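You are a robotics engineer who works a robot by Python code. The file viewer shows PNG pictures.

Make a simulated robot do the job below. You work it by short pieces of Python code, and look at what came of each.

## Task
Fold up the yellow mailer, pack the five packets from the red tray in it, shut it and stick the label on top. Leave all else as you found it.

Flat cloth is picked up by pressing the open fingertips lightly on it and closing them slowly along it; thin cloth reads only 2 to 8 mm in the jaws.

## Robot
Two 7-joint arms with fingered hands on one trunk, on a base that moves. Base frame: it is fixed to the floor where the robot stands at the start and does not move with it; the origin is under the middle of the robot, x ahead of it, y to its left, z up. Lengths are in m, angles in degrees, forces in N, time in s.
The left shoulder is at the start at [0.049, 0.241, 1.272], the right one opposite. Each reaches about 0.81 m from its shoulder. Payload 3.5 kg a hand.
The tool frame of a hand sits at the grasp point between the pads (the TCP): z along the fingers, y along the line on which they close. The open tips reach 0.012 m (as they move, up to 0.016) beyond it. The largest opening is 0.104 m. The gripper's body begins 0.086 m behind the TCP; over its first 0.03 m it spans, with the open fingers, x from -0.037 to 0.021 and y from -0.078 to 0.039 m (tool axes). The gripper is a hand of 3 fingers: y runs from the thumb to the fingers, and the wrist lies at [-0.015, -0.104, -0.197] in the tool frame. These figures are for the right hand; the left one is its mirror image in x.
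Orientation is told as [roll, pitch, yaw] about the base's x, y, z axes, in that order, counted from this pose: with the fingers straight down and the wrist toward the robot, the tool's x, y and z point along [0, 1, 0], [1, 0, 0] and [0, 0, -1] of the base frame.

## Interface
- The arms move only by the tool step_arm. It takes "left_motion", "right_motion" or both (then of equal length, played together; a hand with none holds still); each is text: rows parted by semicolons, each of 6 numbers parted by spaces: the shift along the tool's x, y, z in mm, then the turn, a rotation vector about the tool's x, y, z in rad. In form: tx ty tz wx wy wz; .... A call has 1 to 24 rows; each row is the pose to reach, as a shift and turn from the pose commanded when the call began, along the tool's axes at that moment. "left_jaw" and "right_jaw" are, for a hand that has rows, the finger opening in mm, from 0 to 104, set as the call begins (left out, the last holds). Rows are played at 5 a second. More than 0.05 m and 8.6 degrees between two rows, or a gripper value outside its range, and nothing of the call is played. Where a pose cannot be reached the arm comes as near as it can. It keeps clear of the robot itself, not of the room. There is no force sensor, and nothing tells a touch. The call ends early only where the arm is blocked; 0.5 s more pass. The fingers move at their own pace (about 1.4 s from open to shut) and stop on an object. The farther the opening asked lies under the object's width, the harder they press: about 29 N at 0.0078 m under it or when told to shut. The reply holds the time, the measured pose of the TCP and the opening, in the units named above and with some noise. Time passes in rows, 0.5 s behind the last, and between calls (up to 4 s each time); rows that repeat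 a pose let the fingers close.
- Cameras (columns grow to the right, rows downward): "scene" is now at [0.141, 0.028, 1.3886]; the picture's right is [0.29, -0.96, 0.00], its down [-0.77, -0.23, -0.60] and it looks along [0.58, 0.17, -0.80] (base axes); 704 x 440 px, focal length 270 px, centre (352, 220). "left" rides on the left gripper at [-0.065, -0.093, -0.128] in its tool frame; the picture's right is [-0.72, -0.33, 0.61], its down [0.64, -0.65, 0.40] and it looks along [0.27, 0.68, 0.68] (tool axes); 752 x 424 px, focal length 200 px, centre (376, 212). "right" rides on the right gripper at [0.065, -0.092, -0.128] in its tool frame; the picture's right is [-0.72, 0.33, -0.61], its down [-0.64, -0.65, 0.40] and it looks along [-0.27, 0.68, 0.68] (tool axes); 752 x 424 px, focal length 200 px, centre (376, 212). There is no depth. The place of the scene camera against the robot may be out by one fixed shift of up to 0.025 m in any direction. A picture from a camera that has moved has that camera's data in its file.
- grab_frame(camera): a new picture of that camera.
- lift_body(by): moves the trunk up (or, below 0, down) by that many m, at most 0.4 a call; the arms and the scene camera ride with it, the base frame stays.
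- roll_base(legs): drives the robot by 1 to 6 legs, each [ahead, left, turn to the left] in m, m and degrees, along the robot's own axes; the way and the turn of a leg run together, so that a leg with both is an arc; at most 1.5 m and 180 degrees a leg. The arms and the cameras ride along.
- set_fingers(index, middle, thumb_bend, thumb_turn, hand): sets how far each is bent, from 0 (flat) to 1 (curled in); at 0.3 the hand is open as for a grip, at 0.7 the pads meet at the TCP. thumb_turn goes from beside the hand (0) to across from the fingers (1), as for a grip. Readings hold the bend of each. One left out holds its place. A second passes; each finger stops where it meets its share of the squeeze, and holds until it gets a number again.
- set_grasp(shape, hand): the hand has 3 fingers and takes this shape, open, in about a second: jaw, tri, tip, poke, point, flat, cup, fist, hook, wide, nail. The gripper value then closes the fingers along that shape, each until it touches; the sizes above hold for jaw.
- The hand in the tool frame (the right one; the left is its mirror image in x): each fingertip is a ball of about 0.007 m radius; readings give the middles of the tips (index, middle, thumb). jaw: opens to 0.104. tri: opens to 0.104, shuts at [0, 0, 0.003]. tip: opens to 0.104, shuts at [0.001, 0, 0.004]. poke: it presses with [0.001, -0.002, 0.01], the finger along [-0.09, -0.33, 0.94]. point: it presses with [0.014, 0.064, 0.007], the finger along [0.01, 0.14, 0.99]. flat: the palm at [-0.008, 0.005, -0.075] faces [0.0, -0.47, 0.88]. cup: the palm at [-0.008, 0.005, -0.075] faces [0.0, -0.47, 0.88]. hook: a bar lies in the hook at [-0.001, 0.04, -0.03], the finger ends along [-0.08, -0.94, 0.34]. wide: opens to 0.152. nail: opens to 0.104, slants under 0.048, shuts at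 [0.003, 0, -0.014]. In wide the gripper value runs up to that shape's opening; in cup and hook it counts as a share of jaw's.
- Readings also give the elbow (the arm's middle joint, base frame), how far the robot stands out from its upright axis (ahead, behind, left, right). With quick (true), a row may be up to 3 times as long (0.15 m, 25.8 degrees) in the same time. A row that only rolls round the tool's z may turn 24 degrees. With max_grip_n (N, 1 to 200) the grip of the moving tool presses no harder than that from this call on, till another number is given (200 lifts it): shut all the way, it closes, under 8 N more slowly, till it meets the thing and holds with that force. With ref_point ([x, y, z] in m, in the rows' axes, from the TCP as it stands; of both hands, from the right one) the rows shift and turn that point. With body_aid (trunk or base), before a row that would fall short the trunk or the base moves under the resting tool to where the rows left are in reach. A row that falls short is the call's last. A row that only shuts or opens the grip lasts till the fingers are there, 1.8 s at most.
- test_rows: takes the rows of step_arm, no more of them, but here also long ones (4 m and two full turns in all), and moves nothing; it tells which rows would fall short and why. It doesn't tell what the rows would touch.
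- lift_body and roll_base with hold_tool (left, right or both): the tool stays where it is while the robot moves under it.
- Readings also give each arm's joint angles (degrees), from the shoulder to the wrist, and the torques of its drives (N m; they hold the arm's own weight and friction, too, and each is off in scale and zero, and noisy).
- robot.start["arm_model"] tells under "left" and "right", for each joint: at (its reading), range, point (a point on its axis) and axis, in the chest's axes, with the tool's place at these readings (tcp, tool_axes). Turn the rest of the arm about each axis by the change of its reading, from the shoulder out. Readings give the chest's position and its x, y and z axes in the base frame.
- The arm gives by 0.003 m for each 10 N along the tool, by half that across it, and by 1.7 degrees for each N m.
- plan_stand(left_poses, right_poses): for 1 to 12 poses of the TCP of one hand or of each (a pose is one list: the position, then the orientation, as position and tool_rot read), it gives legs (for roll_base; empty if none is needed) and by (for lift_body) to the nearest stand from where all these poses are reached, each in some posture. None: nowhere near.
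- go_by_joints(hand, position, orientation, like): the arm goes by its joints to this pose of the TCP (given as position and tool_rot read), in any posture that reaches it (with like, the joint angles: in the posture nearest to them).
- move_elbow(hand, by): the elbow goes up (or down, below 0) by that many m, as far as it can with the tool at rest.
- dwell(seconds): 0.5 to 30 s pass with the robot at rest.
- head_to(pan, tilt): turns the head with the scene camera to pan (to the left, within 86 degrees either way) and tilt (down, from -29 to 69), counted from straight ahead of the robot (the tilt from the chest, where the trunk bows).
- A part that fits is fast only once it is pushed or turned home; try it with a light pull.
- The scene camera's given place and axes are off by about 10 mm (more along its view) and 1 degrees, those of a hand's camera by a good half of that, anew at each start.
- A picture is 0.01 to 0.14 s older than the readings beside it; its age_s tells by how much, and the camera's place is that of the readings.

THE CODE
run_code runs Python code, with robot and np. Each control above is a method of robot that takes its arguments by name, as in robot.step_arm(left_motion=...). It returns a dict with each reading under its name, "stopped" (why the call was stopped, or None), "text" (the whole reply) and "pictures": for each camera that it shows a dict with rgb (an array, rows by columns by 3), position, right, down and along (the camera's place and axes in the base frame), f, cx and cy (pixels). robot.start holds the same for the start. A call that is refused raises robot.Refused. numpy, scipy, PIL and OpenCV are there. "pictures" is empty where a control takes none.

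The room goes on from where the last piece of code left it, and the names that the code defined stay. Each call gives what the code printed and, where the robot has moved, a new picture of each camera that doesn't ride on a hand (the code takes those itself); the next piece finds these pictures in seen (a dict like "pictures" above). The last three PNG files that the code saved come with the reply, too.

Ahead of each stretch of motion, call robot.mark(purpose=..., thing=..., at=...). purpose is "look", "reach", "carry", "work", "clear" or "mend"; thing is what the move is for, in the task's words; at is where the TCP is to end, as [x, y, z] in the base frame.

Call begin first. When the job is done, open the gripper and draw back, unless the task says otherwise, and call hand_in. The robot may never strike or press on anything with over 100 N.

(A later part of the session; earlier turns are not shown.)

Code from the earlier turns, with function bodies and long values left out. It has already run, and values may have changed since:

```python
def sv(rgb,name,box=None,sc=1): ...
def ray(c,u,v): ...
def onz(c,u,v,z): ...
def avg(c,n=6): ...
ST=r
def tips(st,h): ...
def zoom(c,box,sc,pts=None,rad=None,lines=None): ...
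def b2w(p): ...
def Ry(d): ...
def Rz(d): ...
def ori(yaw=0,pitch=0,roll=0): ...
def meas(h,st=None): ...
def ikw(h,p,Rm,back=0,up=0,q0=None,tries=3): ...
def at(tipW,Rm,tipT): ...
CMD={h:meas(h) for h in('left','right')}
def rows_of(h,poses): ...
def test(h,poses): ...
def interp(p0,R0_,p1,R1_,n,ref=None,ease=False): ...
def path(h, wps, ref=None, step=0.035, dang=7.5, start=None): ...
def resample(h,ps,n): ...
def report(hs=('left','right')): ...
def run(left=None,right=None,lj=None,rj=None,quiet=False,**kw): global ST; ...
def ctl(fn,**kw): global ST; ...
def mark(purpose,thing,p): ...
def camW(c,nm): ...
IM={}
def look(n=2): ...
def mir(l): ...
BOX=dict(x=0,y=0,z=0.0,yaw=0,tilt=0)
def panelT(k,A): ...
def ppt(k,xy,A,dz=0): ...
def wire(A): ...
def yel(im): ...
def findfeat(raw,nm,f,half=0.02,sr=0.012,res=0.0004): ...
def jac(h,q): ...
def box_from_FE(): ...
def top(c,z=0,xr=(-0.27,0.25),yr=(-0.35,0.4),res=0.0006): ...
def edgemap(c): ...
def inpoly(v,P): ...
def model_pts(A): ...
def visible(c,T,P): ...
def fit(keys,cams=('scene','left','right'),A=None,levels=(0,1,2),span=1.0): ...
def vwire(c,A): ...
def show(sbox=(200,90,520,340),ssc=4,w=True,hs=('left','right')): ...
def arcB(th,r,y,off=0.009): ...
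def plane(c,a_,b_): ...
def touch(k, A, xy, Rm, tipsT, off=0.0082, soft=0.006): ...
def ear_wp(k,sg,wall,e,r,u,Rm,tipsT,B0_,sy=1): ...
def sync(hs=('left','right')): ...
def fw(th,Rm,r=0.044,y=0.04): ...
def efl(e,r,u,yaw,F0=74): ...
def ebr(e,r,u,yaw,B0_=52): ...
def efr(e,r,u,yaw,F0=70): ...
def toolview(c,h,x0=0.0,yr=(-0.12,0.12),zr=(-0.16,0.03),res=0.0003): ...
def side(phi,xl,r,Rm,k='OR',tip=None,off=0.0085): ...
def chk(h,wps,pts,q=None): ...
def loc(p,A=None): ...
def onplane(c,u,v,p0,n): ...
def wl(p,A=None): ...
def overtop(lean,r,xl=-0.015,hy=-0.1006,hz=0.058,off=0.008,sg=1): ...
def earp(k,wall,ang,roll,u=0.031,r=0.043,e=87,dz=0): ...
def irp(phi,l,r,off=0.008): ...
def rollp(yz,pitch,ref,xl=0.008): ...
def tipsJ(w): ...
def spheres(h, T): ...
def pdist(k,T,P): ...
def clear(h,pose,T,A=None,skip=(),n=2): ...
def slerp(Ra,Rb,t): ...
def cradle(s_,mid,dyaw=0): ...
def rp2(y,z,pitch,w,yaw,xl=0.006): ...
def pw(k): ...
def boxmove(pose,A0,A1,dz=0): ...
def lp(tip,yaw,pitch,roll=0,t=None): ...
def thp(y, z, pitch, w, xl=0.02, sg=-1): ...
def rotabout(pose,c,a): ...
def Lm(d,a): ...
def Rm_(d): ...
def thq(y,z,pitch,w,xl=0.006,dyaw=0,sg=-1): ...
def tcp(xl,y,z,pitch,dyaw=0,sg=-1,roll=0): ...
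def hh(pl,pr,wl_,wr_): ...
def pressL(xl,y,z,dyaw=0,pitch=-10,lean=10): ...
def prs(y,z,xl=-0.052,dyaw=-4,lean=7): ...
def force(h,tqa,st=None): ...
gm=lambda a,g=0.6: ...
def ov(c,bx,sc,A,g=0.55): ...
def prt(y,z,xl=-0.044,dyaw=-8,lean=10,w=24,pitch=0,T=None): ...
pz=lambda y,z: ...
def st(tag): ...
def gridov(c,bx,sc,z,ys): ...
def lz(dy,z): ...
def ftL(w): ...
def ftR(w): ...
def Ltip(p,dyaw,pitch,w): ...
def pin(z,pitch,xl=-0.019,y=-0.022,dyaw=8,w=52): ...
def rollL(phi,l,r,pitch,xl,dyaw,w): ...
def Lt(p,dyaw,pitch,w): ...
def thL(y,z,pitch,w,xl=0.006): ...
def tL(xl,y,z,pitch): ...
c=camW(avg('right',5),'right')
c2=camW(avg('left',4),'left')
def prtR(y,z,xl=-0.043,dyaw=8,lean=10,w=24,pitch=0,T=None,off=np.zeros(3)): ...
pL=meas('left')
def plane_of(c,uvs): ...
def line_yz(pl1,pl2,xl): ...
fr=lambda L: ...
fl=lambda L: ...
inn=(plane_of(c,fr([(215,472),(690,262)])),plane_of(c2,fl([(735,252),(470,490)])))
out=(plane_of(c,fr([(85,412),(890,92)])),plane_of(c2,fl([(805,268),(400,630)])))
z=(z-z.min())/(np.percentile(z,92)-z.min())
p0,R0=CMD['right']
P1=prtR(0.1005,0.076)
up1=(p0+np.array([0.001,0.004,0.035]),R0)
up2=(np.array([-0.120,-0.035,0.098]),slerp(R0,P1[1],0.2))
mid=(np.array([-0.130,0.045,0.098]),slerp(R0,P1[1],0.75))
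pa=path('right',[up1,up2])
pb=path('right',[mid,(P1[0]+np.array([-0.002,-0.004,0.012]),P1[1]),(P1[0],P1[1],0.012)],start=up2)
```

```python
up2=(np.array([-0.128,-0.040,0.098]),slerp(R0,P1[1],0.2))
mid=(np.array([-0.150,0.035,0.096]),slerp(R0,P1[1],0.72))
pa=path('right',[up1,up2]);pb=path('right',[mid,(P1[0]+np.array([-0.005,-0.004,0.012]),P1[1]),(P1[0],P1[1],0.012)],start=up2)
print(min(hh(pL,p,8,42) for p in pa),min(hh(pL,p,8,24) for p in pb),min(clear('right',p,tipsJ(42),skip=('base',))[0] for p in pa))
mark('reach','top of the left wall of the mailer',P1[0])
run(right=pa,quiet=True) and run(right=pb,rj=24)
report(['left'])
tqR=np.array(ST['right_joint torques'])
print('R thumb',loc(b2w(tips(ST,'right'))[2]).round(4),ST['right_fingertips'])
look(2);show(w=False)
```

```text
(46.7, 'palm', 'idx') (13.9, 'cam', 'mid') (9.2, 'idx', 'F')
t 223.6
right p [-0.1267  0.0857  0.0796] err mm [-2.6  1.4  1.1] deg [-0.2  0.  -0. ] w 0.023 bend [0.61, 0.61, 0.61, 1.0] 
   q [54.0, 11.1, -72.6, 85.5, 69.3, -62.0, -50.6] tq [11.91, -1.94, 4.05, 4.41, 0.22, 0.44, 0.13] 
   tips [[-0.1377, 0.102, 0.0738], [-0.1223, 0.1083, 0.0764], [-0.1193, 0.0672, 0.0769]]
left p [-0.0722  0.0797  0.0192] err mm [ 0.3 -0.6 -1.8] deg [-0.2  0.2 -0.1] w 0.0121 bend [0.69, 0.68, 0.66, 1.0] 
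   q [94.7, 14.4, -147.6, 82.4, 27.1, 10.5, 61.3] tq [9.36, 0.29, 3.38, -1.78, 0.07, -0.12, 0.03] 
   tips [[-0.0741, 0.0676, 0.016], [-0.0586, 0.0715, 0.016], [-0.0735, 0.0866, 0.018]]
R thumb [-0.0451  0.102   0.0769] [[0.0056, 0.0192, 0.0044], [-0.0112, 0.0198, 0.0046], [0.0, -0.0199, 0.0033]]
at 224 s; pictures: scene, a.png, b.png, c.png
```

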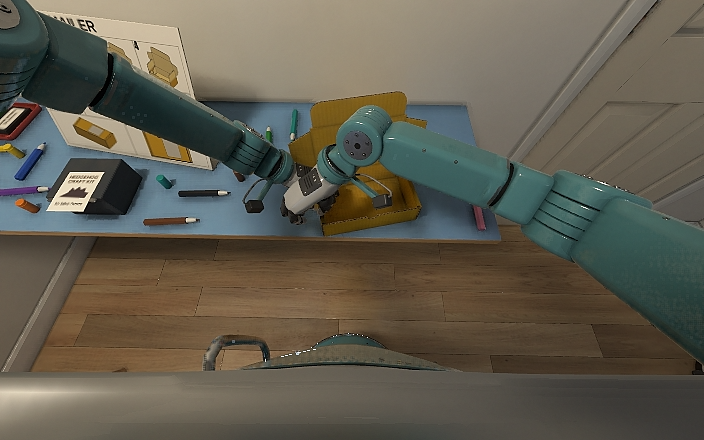

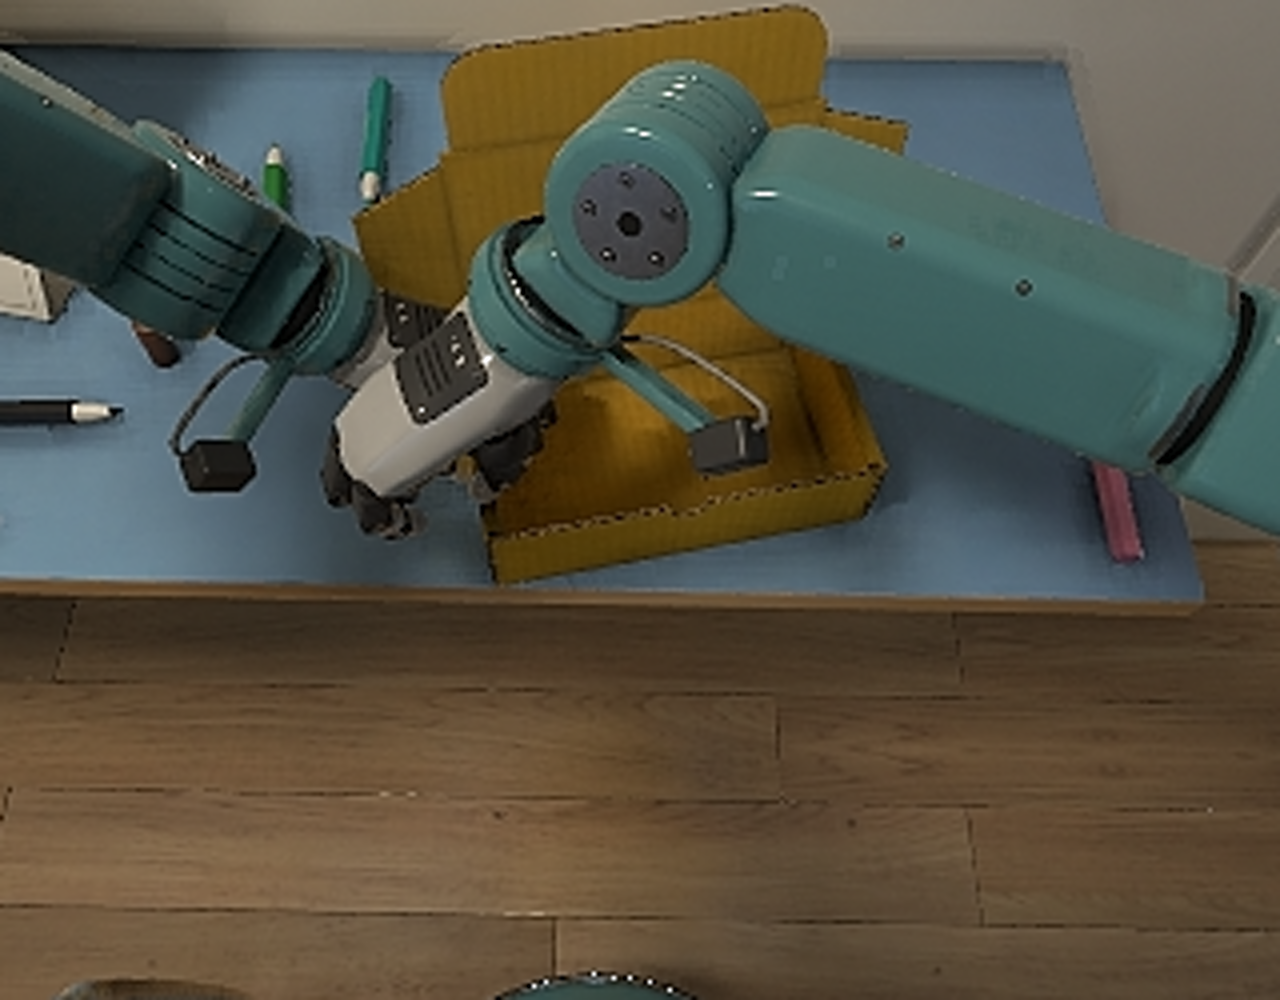

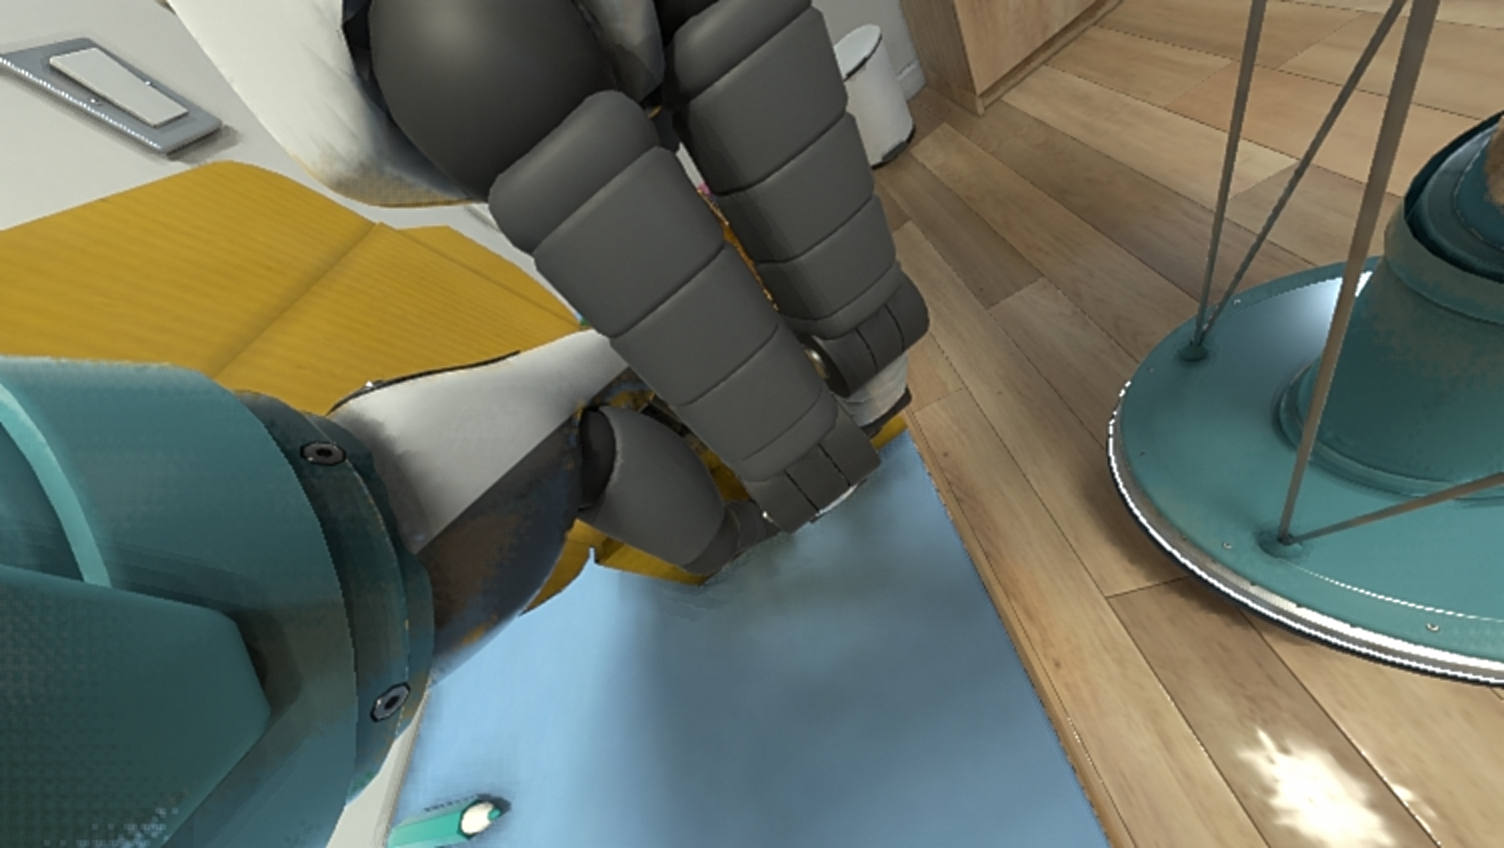

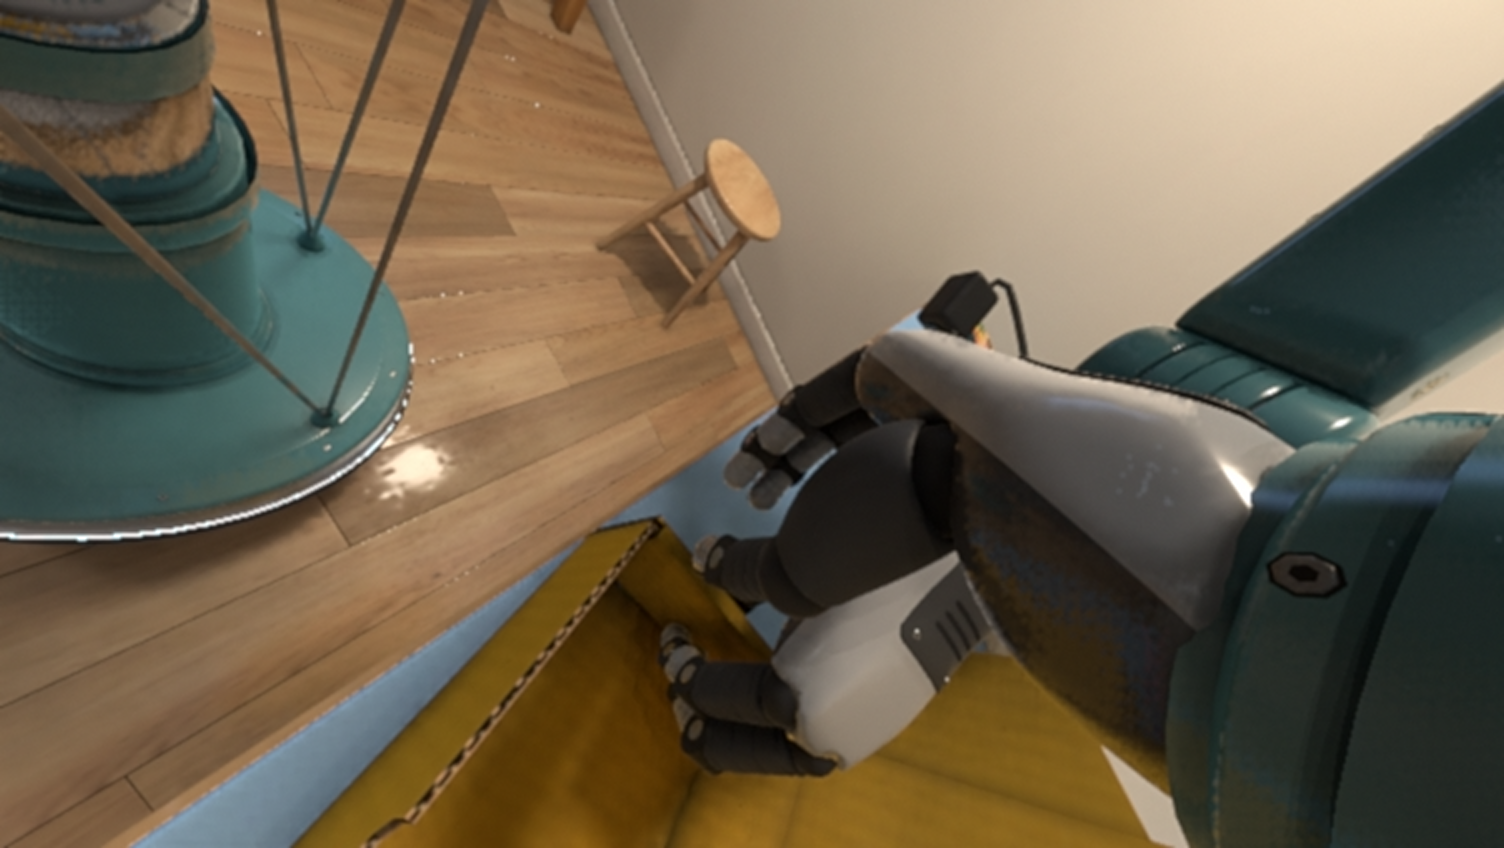

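```python
c=camW(avg('right',4),'right')
th=b2w(tips(ST,'right'))[2]
L=[[wl((x,0.0995,0.058)) for x in(-0.06,0.02)],[wl((x,0.1076,0.0565)) for x in(-0.064,0.02)]]
sv(gm(zoom(c,(290,245,400,345),10),0.55),'a.png')
sv(gm(zoom(c,(290,245,400,345),10,pts=[th],rad=0.0075,lines=L),0.55),'b.png')
```

```text
at 224 s; pictures: a.png, b.png
```

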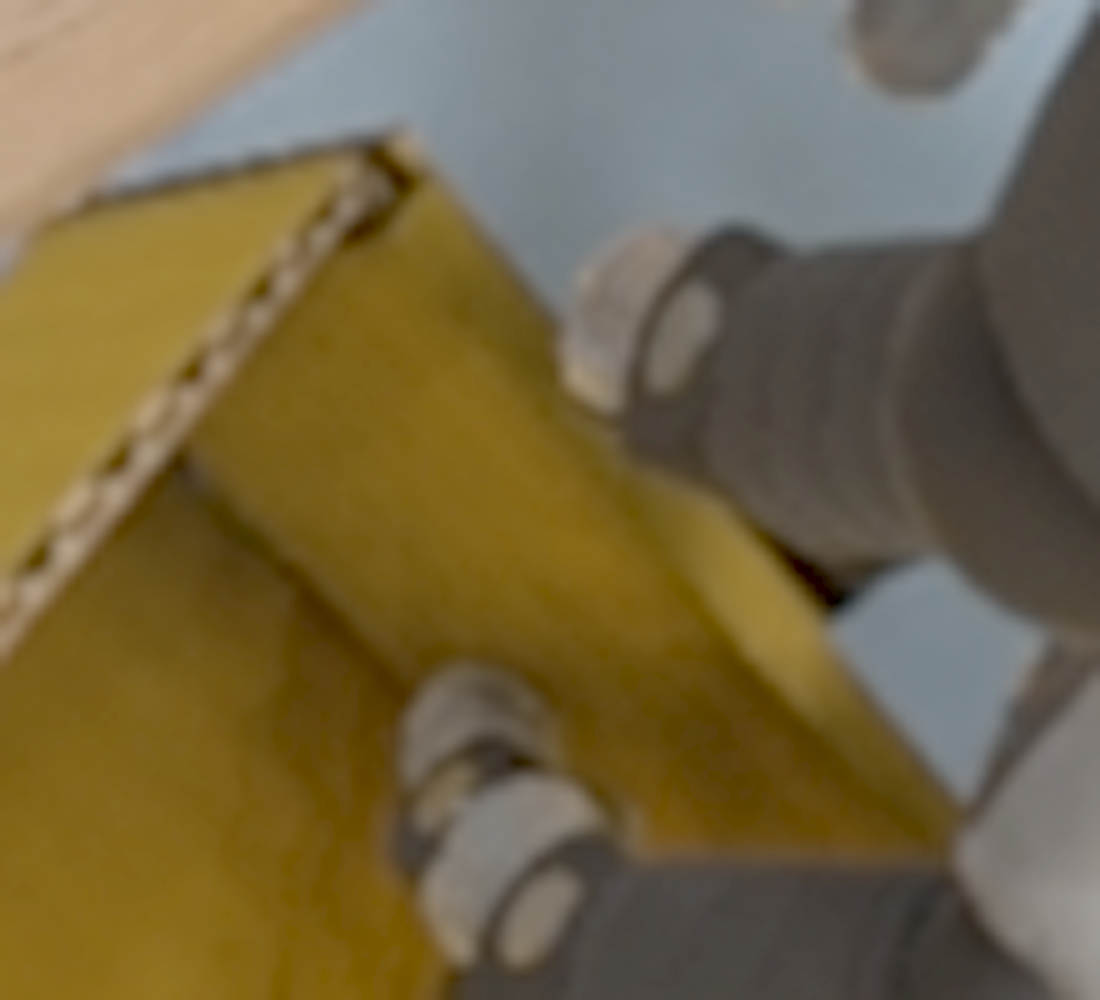

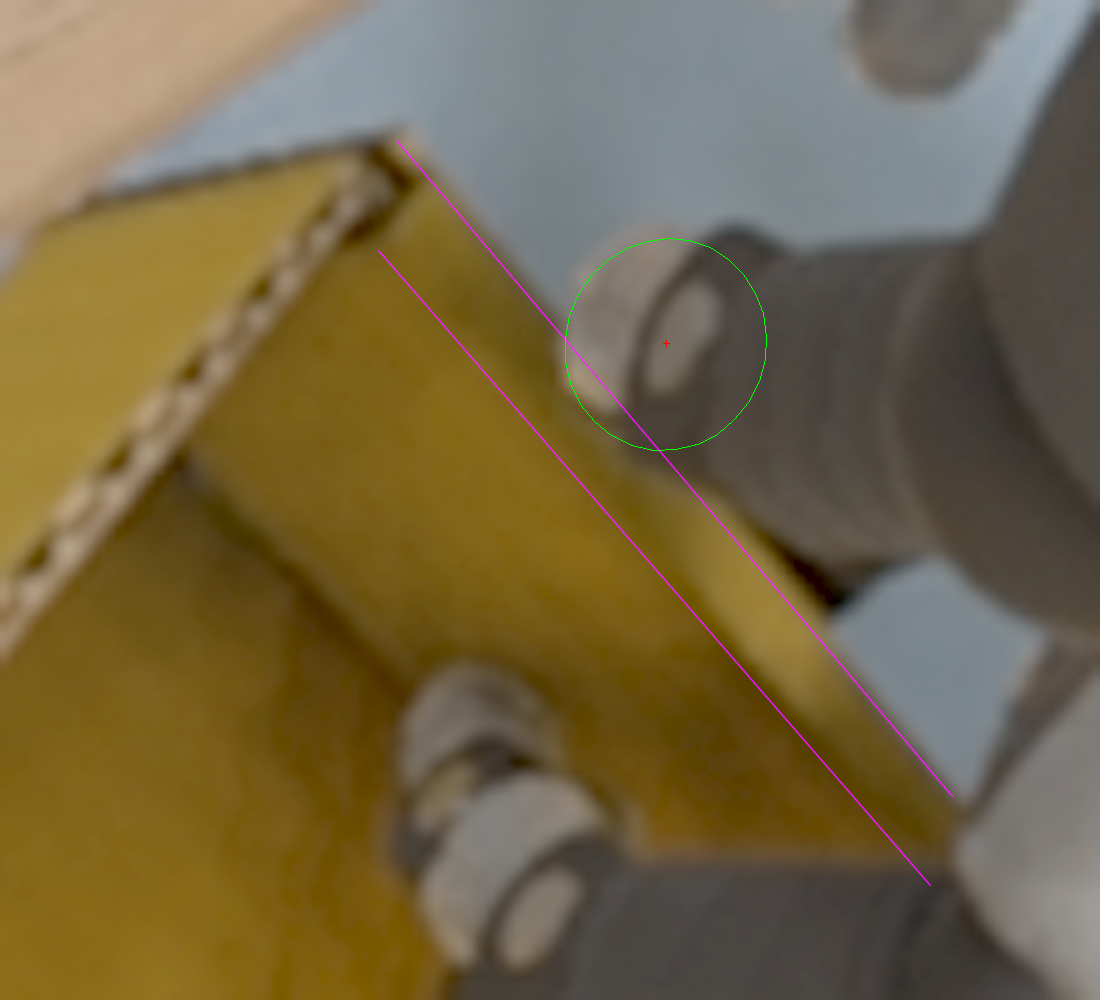

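```python
offR=meas('right')[0]-CMD['right'][0]
def stR(tag): print(tag,'F',force('right',tqR),'Rth',loc(b2w(tips(ST,'right'))[2]).round(4),ST['right_fingertips'][2],'Lw',ST['left_gripper_width'],[loc(p).round(4).tolist() for p in b2w(tips(ST,'left'))])
P=prtR(0.1000,0.0585,off=offR)
mark('work','press the top of the left wall down, tabs into their slots',prtR(0.101,0.066)[0])
run(right=path('right',[(*prtR(0.1012,0.067,off=offR),0.006),(*P,0.004)]),quiet=True);stR('p1')
c=camW(avg('right',3),'right');th=b2w(tips(ST,'right'))[2]
sv(gm(zoom(c,(280,235,400,345),9,pts=[th],rad=0.0075),0.55),'a.png')
```

```text
p1 F [  2.3   2.8 -14.8] Rth [-0.0445  0.1024  0.0689] [0.0005, -0.0185, 0.0021] Lw 0.0109 [[-0.0029, 0.0935, 0.0167], [0.0156, 0.0944, 0.0159], [0.0044, 0.1115, 0.0179]]
at 225 s; pictures: scene, a.png
```

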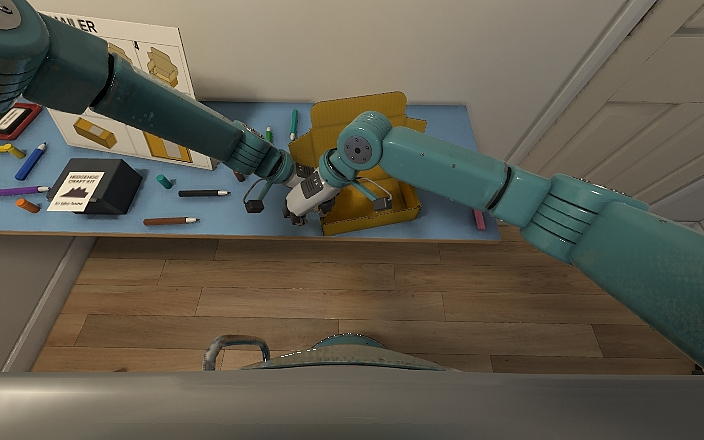

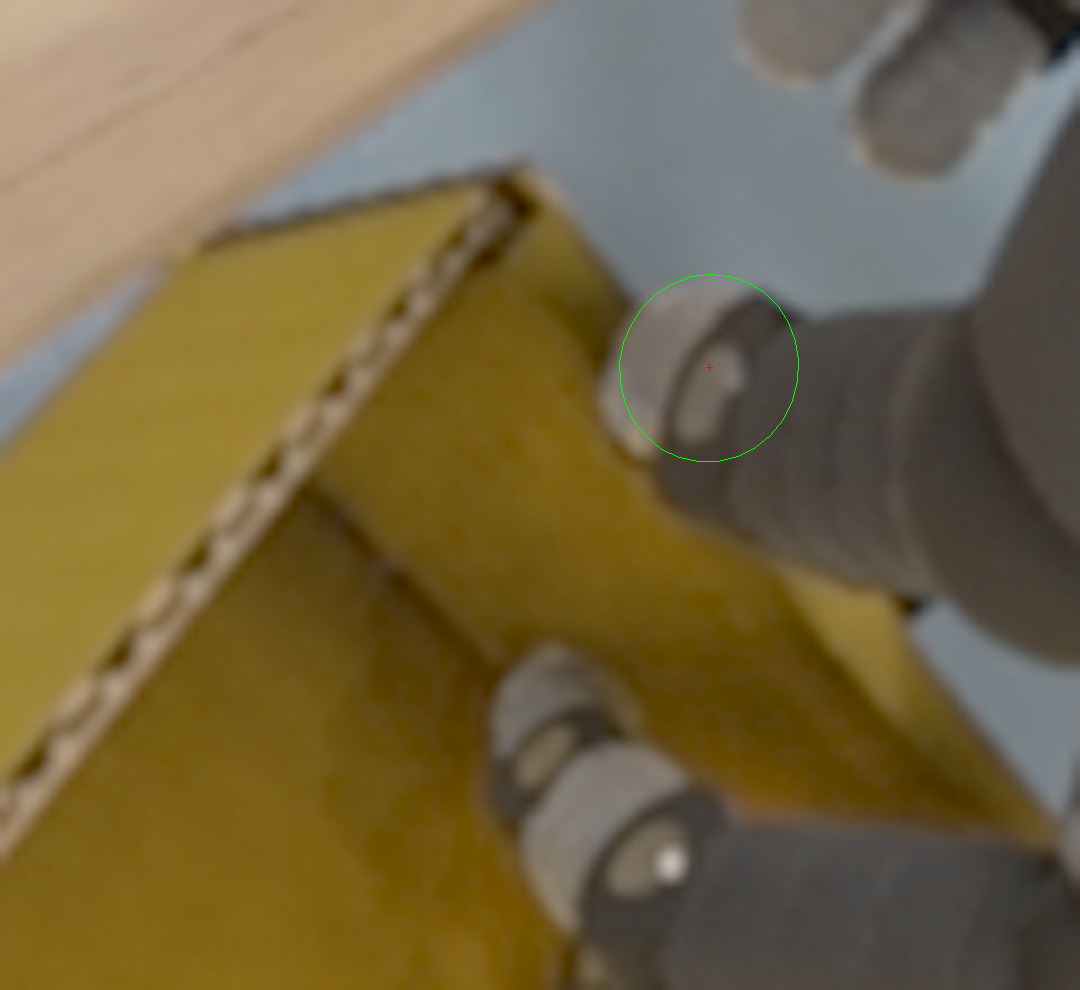

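```python
run(left=[CMD['left']],lj=0,max_grip_n=7,quiet=True);stR('light')
run(right=path('right',[(*prtR(0.0970,0.051,off=offR),0.004)]),quiet=True);stR('p2')
c=camW(avg('right',3),'right');th=b2w(tips(ST,'right'))[2]
sv(gm(zoom(c,(280,235,400,345),9,pts=[th],rad=0.0075),0.55),'a.png')
```

```text
light F [  3.5   3.8 -16.1] Rth [-0.0445  0.1026  0.0691] [0.0005, -0.0185, 0.0021] Lw 0.013 [[-0.0022, 0.0926, 0.0154], [0.0152, 0.0923, 0.017], [0.0037, 0.1117, 0.0178]]
p2 F [  4.9   5.2 -26.5] Rth [-0.0425  0.1008  0.0658] [-0.0004, -0.0184, 0.0021] Lw 0.0133 [[-0.0028, 0.0934, 0.0154], [0.0141, 0.0934, 0.0156], [0.0034, 0.114, 0.0175]]
at 227 s; pictures: scene, a.png
```

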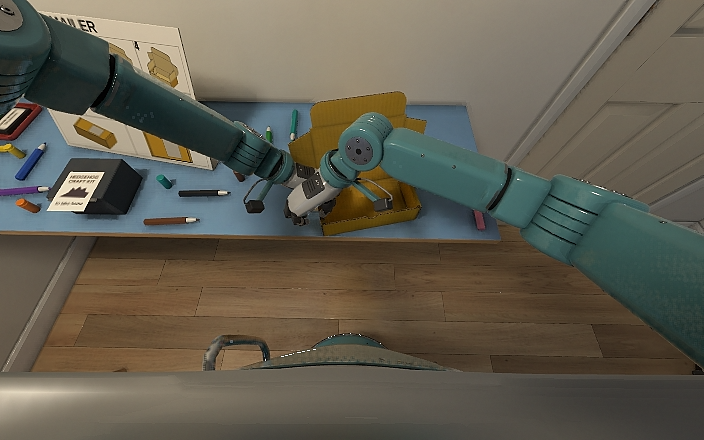

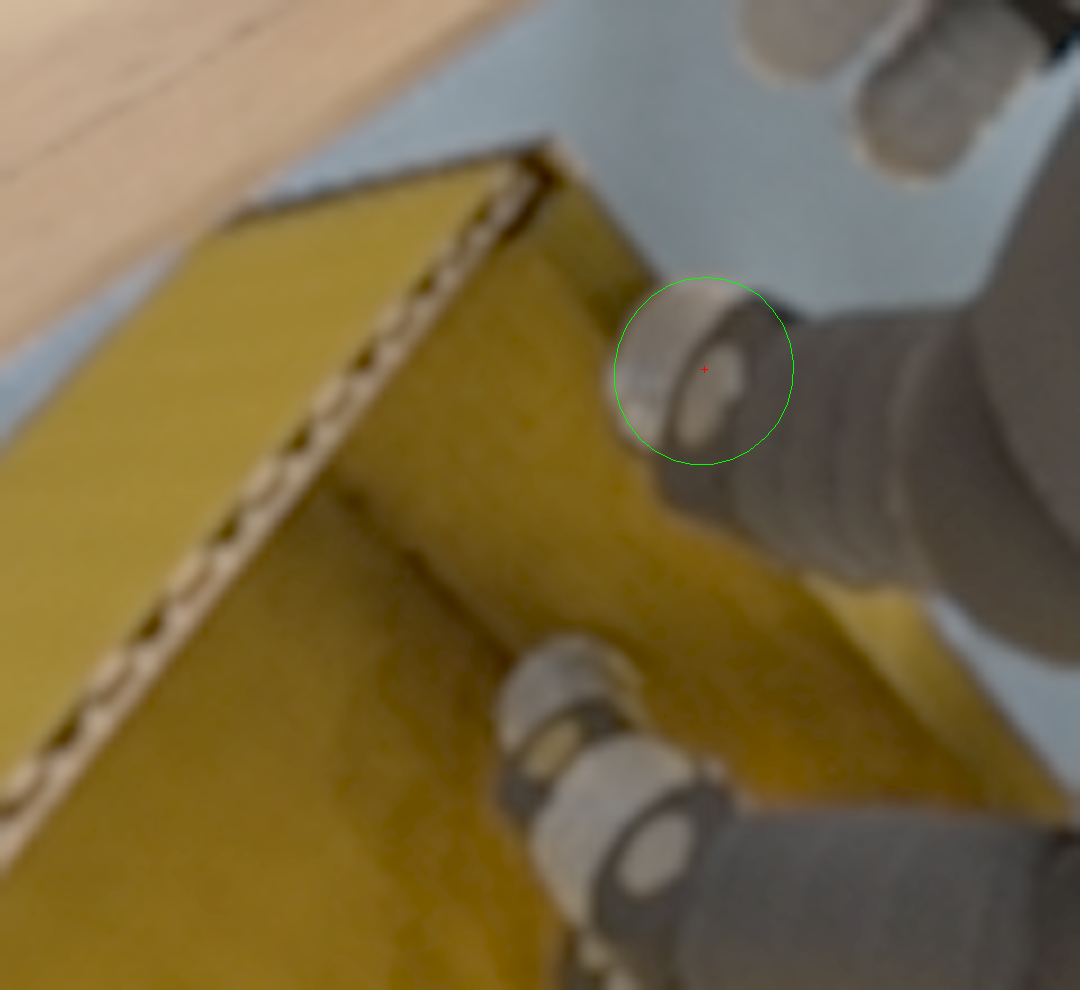

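```python
run(right=path('right',[(*prtR(0.0955,0.042,off=offR),0.0045)]),quiet=True);stR('p3')
c=camW(avg('right',2),'right');th=b2w(tips(ST,'right'))[2]
sv(gm(zoom(c,(280,235,400,345),9,pts=[th],rad=0.0075),0.55),'a.png')
run(left=[CMD['left']]*2,lj=0,max_grip_n=22,quiet=True);stR('squeeze')
c=camW(avg('right',3),'right');th=b2w(tips(ST,'right'))[2]
sv(gm(zoom(c,(280,235,400,345),9,pts=[th],rad=0.0075),0.55),'b.png')
```

```text
p3 F [  7.3   7.4 -43.2] Rth [-0.043   0.0998  0.064 ] [-0.0004, -0.0184, 0.0021] Lw 0.0123 [[-0.0033, 0.0933, 0.0155], [0.0136, 0.0932, 0.0158], [0.0029, 0.1138, 0.0177]]
squeeze F [  7.8   5.7 -43.3] Rth [-0.0417  0.099   0.064 ] [-0.0015, -0.0191, 0.0031] Lw 0.0087 [[-0.0036, 0.0942, 0.0153], [0.0141, 0.0933, 0.0157], [0.0032, 0.1129, 0.0176]]
at 229 s; pictures: scene, a.png, b.png
```

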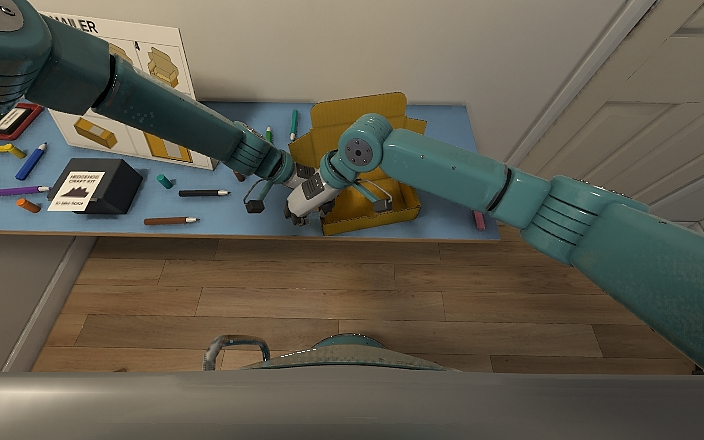

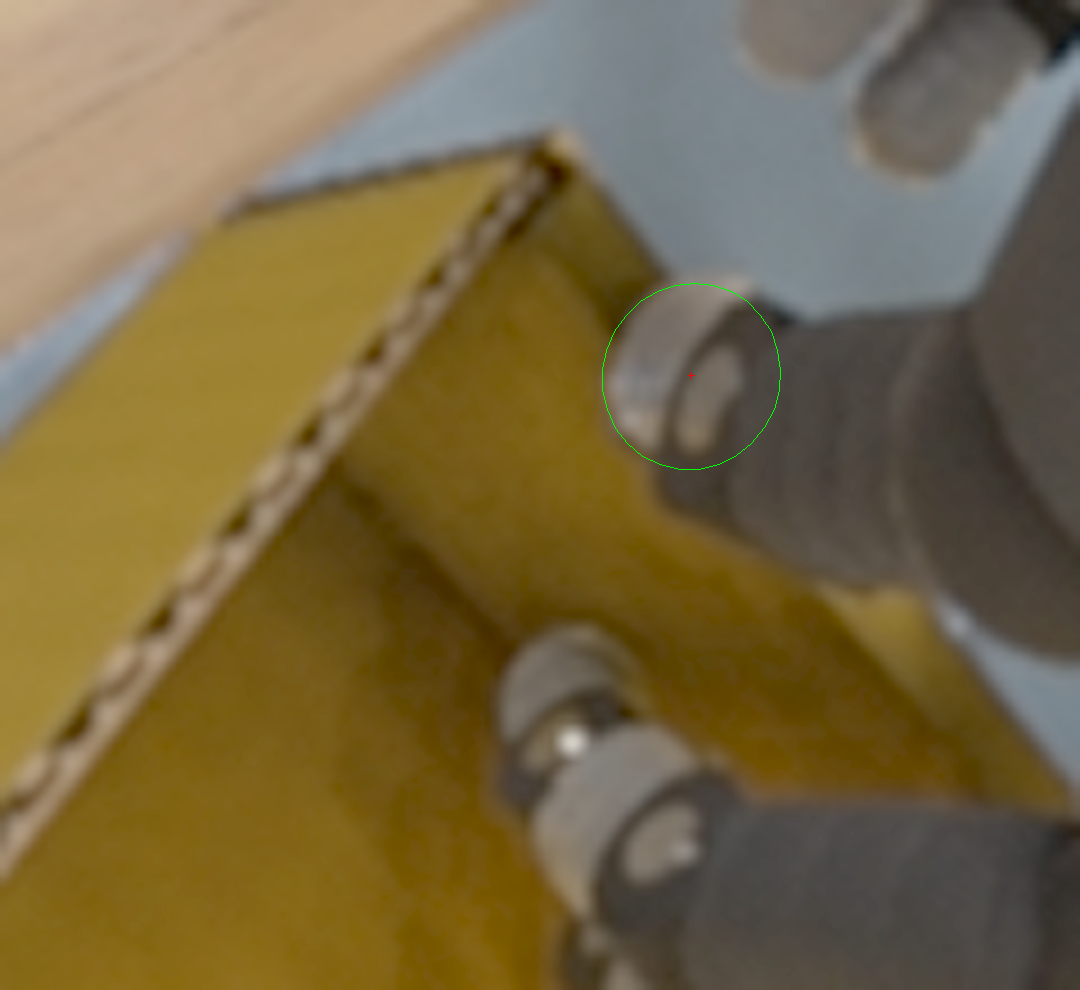

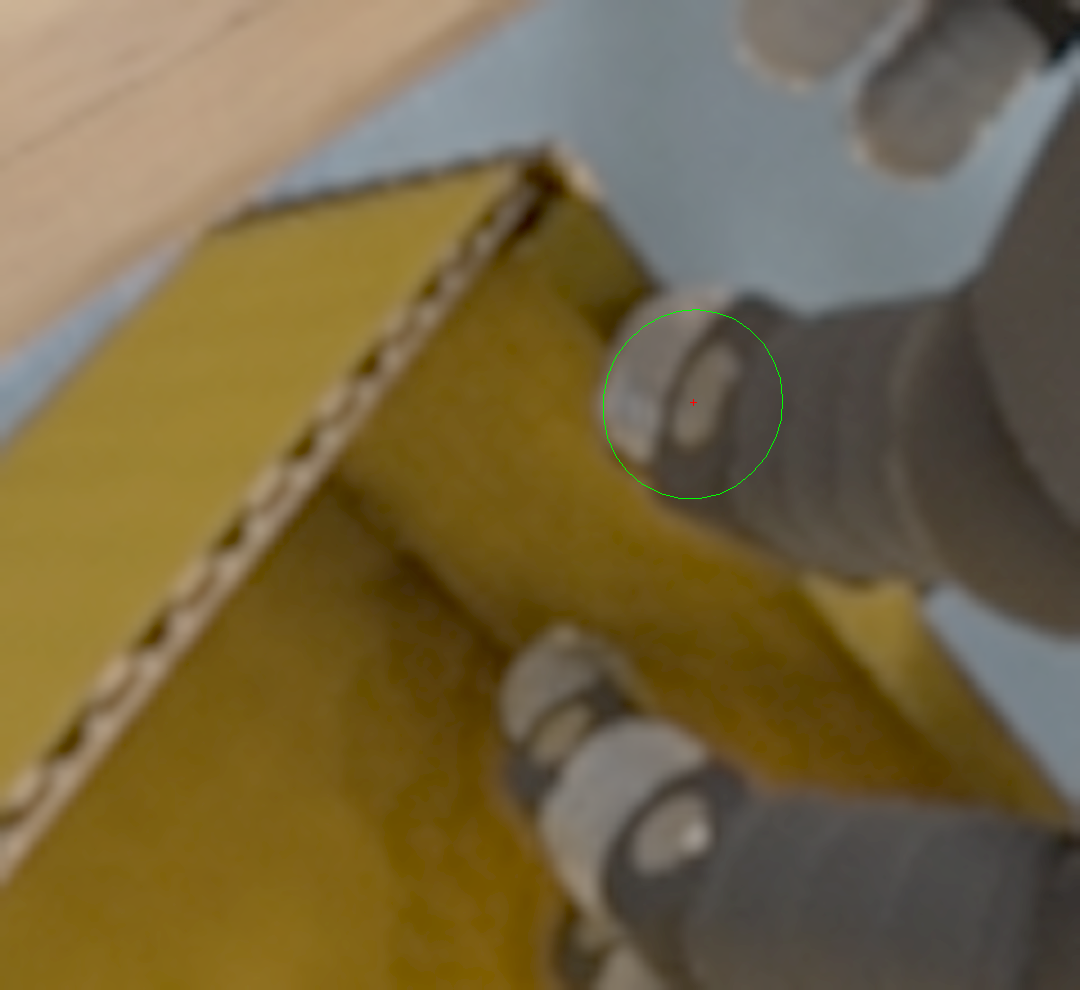

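```python
mark('clear','left wall of the mailer',prtR(0.101,0.078)[0])
run(right=path('right',[(*prtR(0.1012,0.066,off=offR),0.008),(*prtR(0.1012,0.078,off=offR),0.012)]),quiet=True);stR('up')
run(left=[CMD['left']]*2,lj=28,max_grip_n=200,quiet=True);stR('open')
c=camW(avg('right',4),'right')
sv(gm(zoom(c,(280,235,420,385),7),0.55),'a.png')
look(1);sv(zoom(IM['scene'],(200,70,520,300),4),'b.png')
```

```text
up F [ 0.9  1.2 -0.9] Rth [-0.0438  0.0984  0.0773] [0.0014, -0.0205, 0.0031] Lw 0.0089 [[-0.0033, 0.0953, 0.0158], [0.0141, 0.0929, 0.0164], [0.0032, 0.1126, 0.0183]]
open F [ 0.6  1.1 -0.4] Rth [-0.043   0.0987  0.0782] [0.0, -0.0204, 0.003] Lw 0.0282 [[-0.0028, 0.0831, 0.0164], [0.0144, 0.0837, 0.0152], [0.0037, 0.1257, 0.0172]]
at 232 s; pictures: scene, a.png, b.png
```

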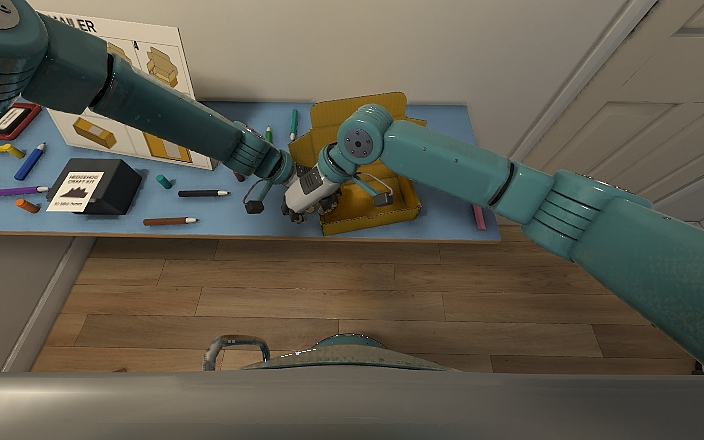

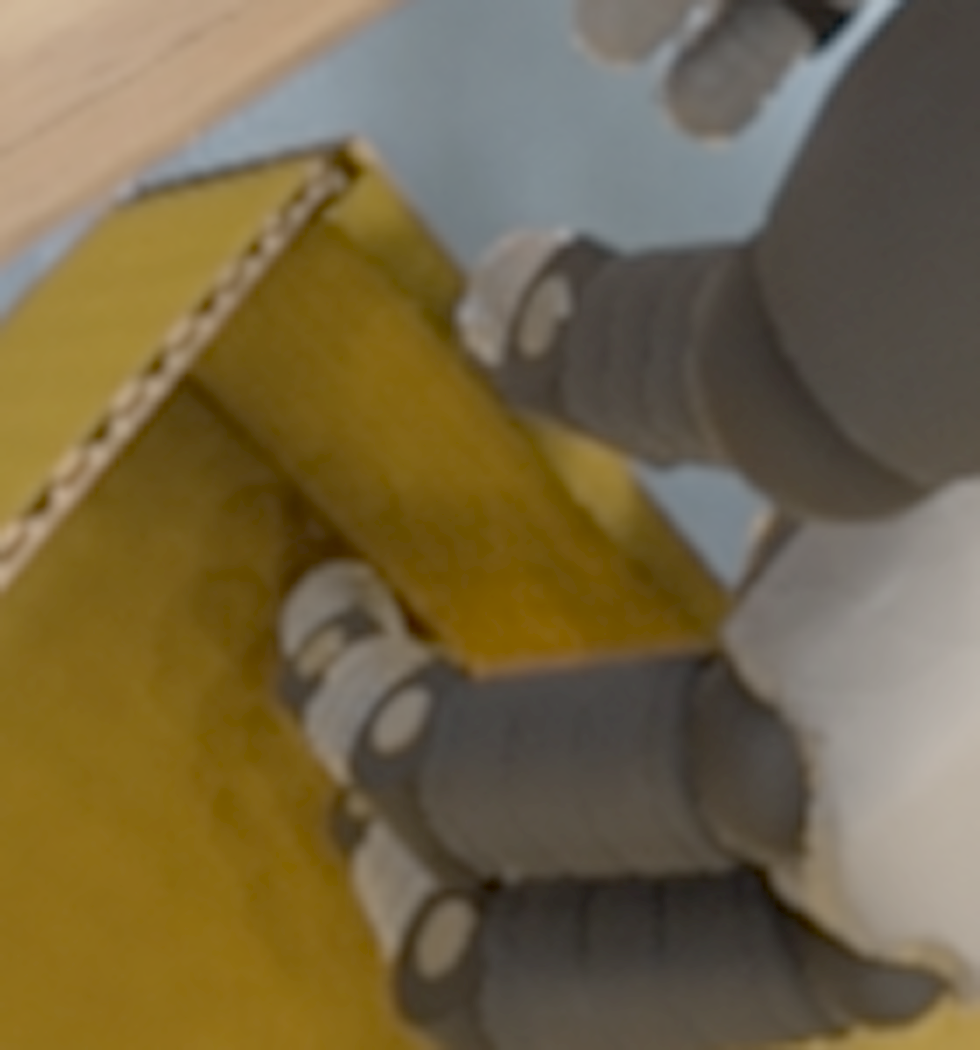

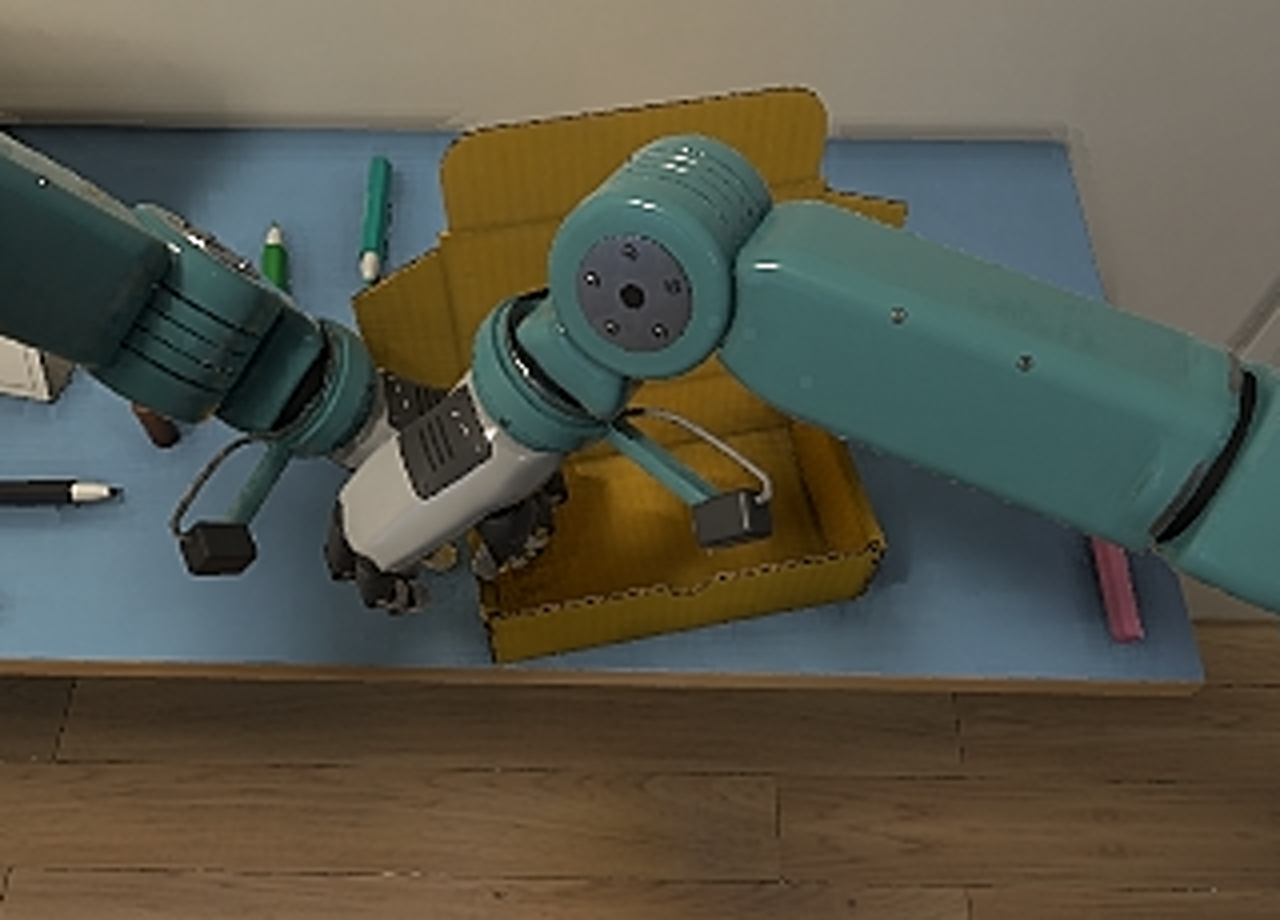

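```python
BOX['SL']=90;BOX['IL']=90
pl0,Rl0=CMD['left'];pr0,Rr0=CMD['right']
RT=(np.array([-0.19,-0.15,0.17]),ori(25,0));LT=(np.array([-0.19,0.22,0.17]),ori(-20,0))
pr=path('right',[(pr0+np.array([-0.03,-0.035,0.035]),slerp(Rr0,RT[1],0.1)),(np.array([-0.19,-0.06,0.15]),slerp(Rr0,RT[1],0.55)),RT],step=0.04,dang=8)
plf=path('left',[(pl0+np.array([0,0,0.025]),Rl0,0.013),(pl0+np.array([-0.002,0.002,0.072]),Rl0,0.025),(np.array([-0.12,0.14,0.14]),slerp(Rl0,LT[1],0.3)),LT],step=0.035,dang=7)
n=max(len(pr),len(plf));pr_=resample('right',pr,n);pl_=resample('left',plf,n);print(len(pr),len(plf))
for a,b in zip(pl_,pr_): print(a[0].round(3),b[0].round(3),hh(a,b,28,24),clear('left',a,tipsJ(28),n=1),clear('right',b,tipsJ(24),n=1))
test('left',pl_);test('right',pr_)
for h,T in(('left',LT),('right',RT)): print(ikw(h,*T,q0=robot.start['arm_model'][h]['at']))
```

```text
12 13
[-0.073  0.08   0.034] [-0.136  0.067  0.096] (28.1, 'cam', 'mid') [(9.3, 'mid', 'IL')] [(27.2, 'thumb', 'F')]
[-0.073  0.08   0.046] [-0.149  0.051  0.112] (41.8, 'cam', 'mid') [(9.3, 'mid', 'IL')] [(42.7, 'mid', 'OL')]
[-0.074  0.081  0.07 ] [-0.158  0.032  0.12 ] (49.5, 'palm', 'mid') [(9.2, 'mid', 'IL')] [(53.1, 'mid', 'IL')]
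[-0.075  0.082  0.093] [-0.165  0.012  0.126] (57.7, 'palm', 'mid') [(25.5, 'mid', 'IL')] [(61.7, 'mid', 'F')]
[-0.09   0.102  0.109] [-0.172 -0.008  0.133] (66.2, 'idx', 'mid') [(37.8, 'idx', 'OL')] [(71.0, 'mid', 'F')]
[-0.105  0.121  0.124] [-0.179 -0.028  0.14 ] (89.3, 'idx', 'mid') [(57.4, 'idx', 'OL')] [(80.9, 'mid', 'F')]
[-0.12  0.14  0.14] [-0.186 -0.048  0.146] (122.7, 'idx', 'mid') [(69.8, 'mid', 'DL')] [(91.2, 'mid', 'F')]
[-0.132  0.153  0.145] [-0.19  -0.067  0.152] (154.3, 'idx', 'mid') [(77.0, 'mid', 'DL')] [(99.3, 'mid', 'F')]
[-0.143  0.167  0.15 ] [-0.19  -0.084  0.155] (185.3, 'palm', 'idx') [(88.1, 'mid', 'DL')] [(103.7, 'mid', 'F')]
[-0.155  0.18   0.155] [-0.19  -0.1    0.159] (213.9, 'palm', 'palm') [(102.2, 'mid', 'DL')] [(108.4, 'mid', 'F')]
[-0.167  0.193  0.16 ] [-0.19  -0.117  0.163] (244.2, 'palm', 'palm') [(118.6, 'mid', 'DL')] [(113.1, 'mid', 'F')]
[-0.178  0.207  0.165] [-0.19  -0.133  0.166] (276.2, 'palm', 'palm') [(136.7, 'mid', 'DL')] [(118.1, 'mid', 'F')]
[-0.19  0.22  0.17] [-0.19 -0.15  0.17] (280.4, 'cam', 'cam') [(155.9, 'mid', 'DL')] [(122.1, 'mid', 'OR')]
left hand would fall short: row 13 (row 13: joint 4, 7 at its end (1 is at the shoulder); short by 0.016 m and 6.0 degrees; the last pose is in reach with the trunk moved by 0.05 m; with body_aid the robot looks for a place from which the rows are in reach)
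left fingertips at the last pose, as now bent (base frame): [[0.406, 0.224, 0.967], [0.407, 0.241, 0.967], [0.363, 0.232, 0.968]]
right hand would fall short: row 12, 13 (row 12: joint 4 at its end (1 is at the shoulder); short by 0.014 m and 6.0 degrees; the last pose is in reach with the trunk moved by 0.05 m; with body_aid the robot looks for a place from which the rows are in reach)
right fingertips at the last pose, as now bent (base frame): [[0.505, -0.105, 0.969], [0.517, -0.117, 0.969], [0.481, -0.135, 0.97]]
(np.float64(19.863327010157796), array([ 18.0114,  60.6325, -32.6926, 142.    ,  39.1428, -74.2508,
        40.0935]))
(np.float64(19.014304540772816), array([ 57.3269,  59.6703, -77.3413, 142.    ,  35.2499, -71.5349,
        58.8166]))
at 232 s; pictures: scene
```

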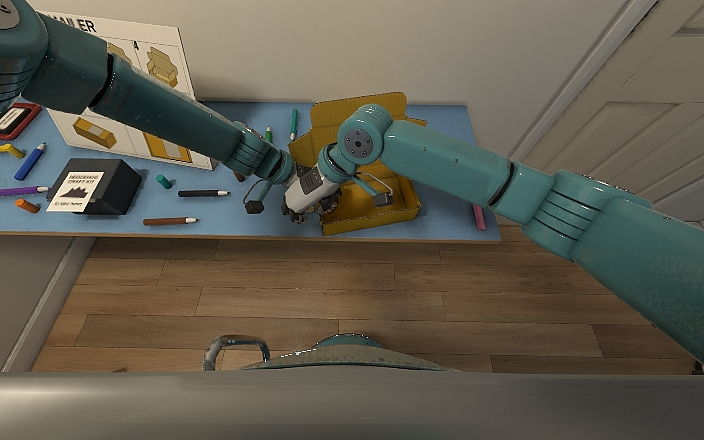

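```python
RT=(np.array([-0.14,-0.15,0.16]),ori(30,0));LT=(np.array([-0.135,0.19,0.16]),ori(-25,0))
pr=path('right',[(pr0+np.array([-0.03,-0.035,0.035]),slerp(Rr0,RT[1],0.1)),(np.array([-0.165,-0.06,0.14]),slerp(Rr0,RT[1],0.55)),RT],step=0.04,dang=8)
plf=path('left',[(pl0+np.array([0,0,0.025]),Rl0,0.013),(pl0+np.array([-0.002,0.002,0.072]),Rl0,0.025),(np.array([-0.11,0.13,0.135]),slerp(Rl0,LT[1],0.35)),LT],step=0.035,dang=7)
r1=test('left',plf);r2=test('right',pr)
for h,T in(('left',LT),('right',RT)): print(ikw(h,*T,q0=robot.start['arm_model'][h]['at']))
if 'every row' in r1['text'] and 'every row' in r2['text']:
    mark('clear','yellow mailer',LT[0])
    run(left=plf,right=pr)
    print(b2w(np.array(ST['left_elbow'])),b2w(np.array(ST['right_elbow'])))
    look(2);show(w=False)
```

```text
every row is in reach
left fingertips at the last pose, as now bent (base frame): [[0.467, 0.21, 0.957], [0.469, 0.227, 0.957], [0.425, 0.222, 0.958]]
every row is in reach
right fingertips at the last pose, as now bent (base frame): [[0.552, -0.089, 0.959], [0.564, -0.1, 0.959], [0.53, -0.122, 0.96]]
(np.float64(0.0002699134009025496), array([ 10.741 ,  25.608 , -14.6103, 134.9946,  27.8934, -92.6772,
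         8.9571]))
(np.float64(0.000464774541956305), array([ 17.8151,  37.2983, -27.8343, 135.4785,  32.6395, -85.5753,
        20.2917]))
t 237.9
left p [-0.1352  0.1903  0.1601] err mm [-0.2  0.3  0.1] deg [ 0.1 -0.  -0. ] w 0.0282 bend [0.59, 0.6, 0.59, 1.0] 
   q [7.9, 9.1, -4.9, 135.1, -159.6, 100.3, 172.4] tq [4.64, 0.66, 0.64, 4.6, 0.08, -0.34, 0.06] 
   tips [[-0.1185, 0.1757, 0.1564], [-0.1117, 0.1916, 0.1553], [-0.1543, 0.1996, 0.1574]]
right p [-0.1396 -0.148   0.162 ] err mm [0.4 2.  2. ] deg [0.2 0.  0. ] w 0.0245 bend [0.61, 0.61, 0.6, 1.0] 
   q [33.6, 51.4, -47.9, 135.6, 36.3, -74.9, 36.5] tq [8.42, 3.47, 3.69, 3.81, -0.26, 0.56, 0.05] 
   tips [[-0.1257, -0.1335, 0.1577], [-0.1168, -0.1478, 0.1574], [-0.1572, -0.1582, 0.159]]
[-0.4293  0.2924  0.1736] [-0.3571 -0.454   0.3005]
at 238 s; pictures: scene, a.png, b.png, c.png
```

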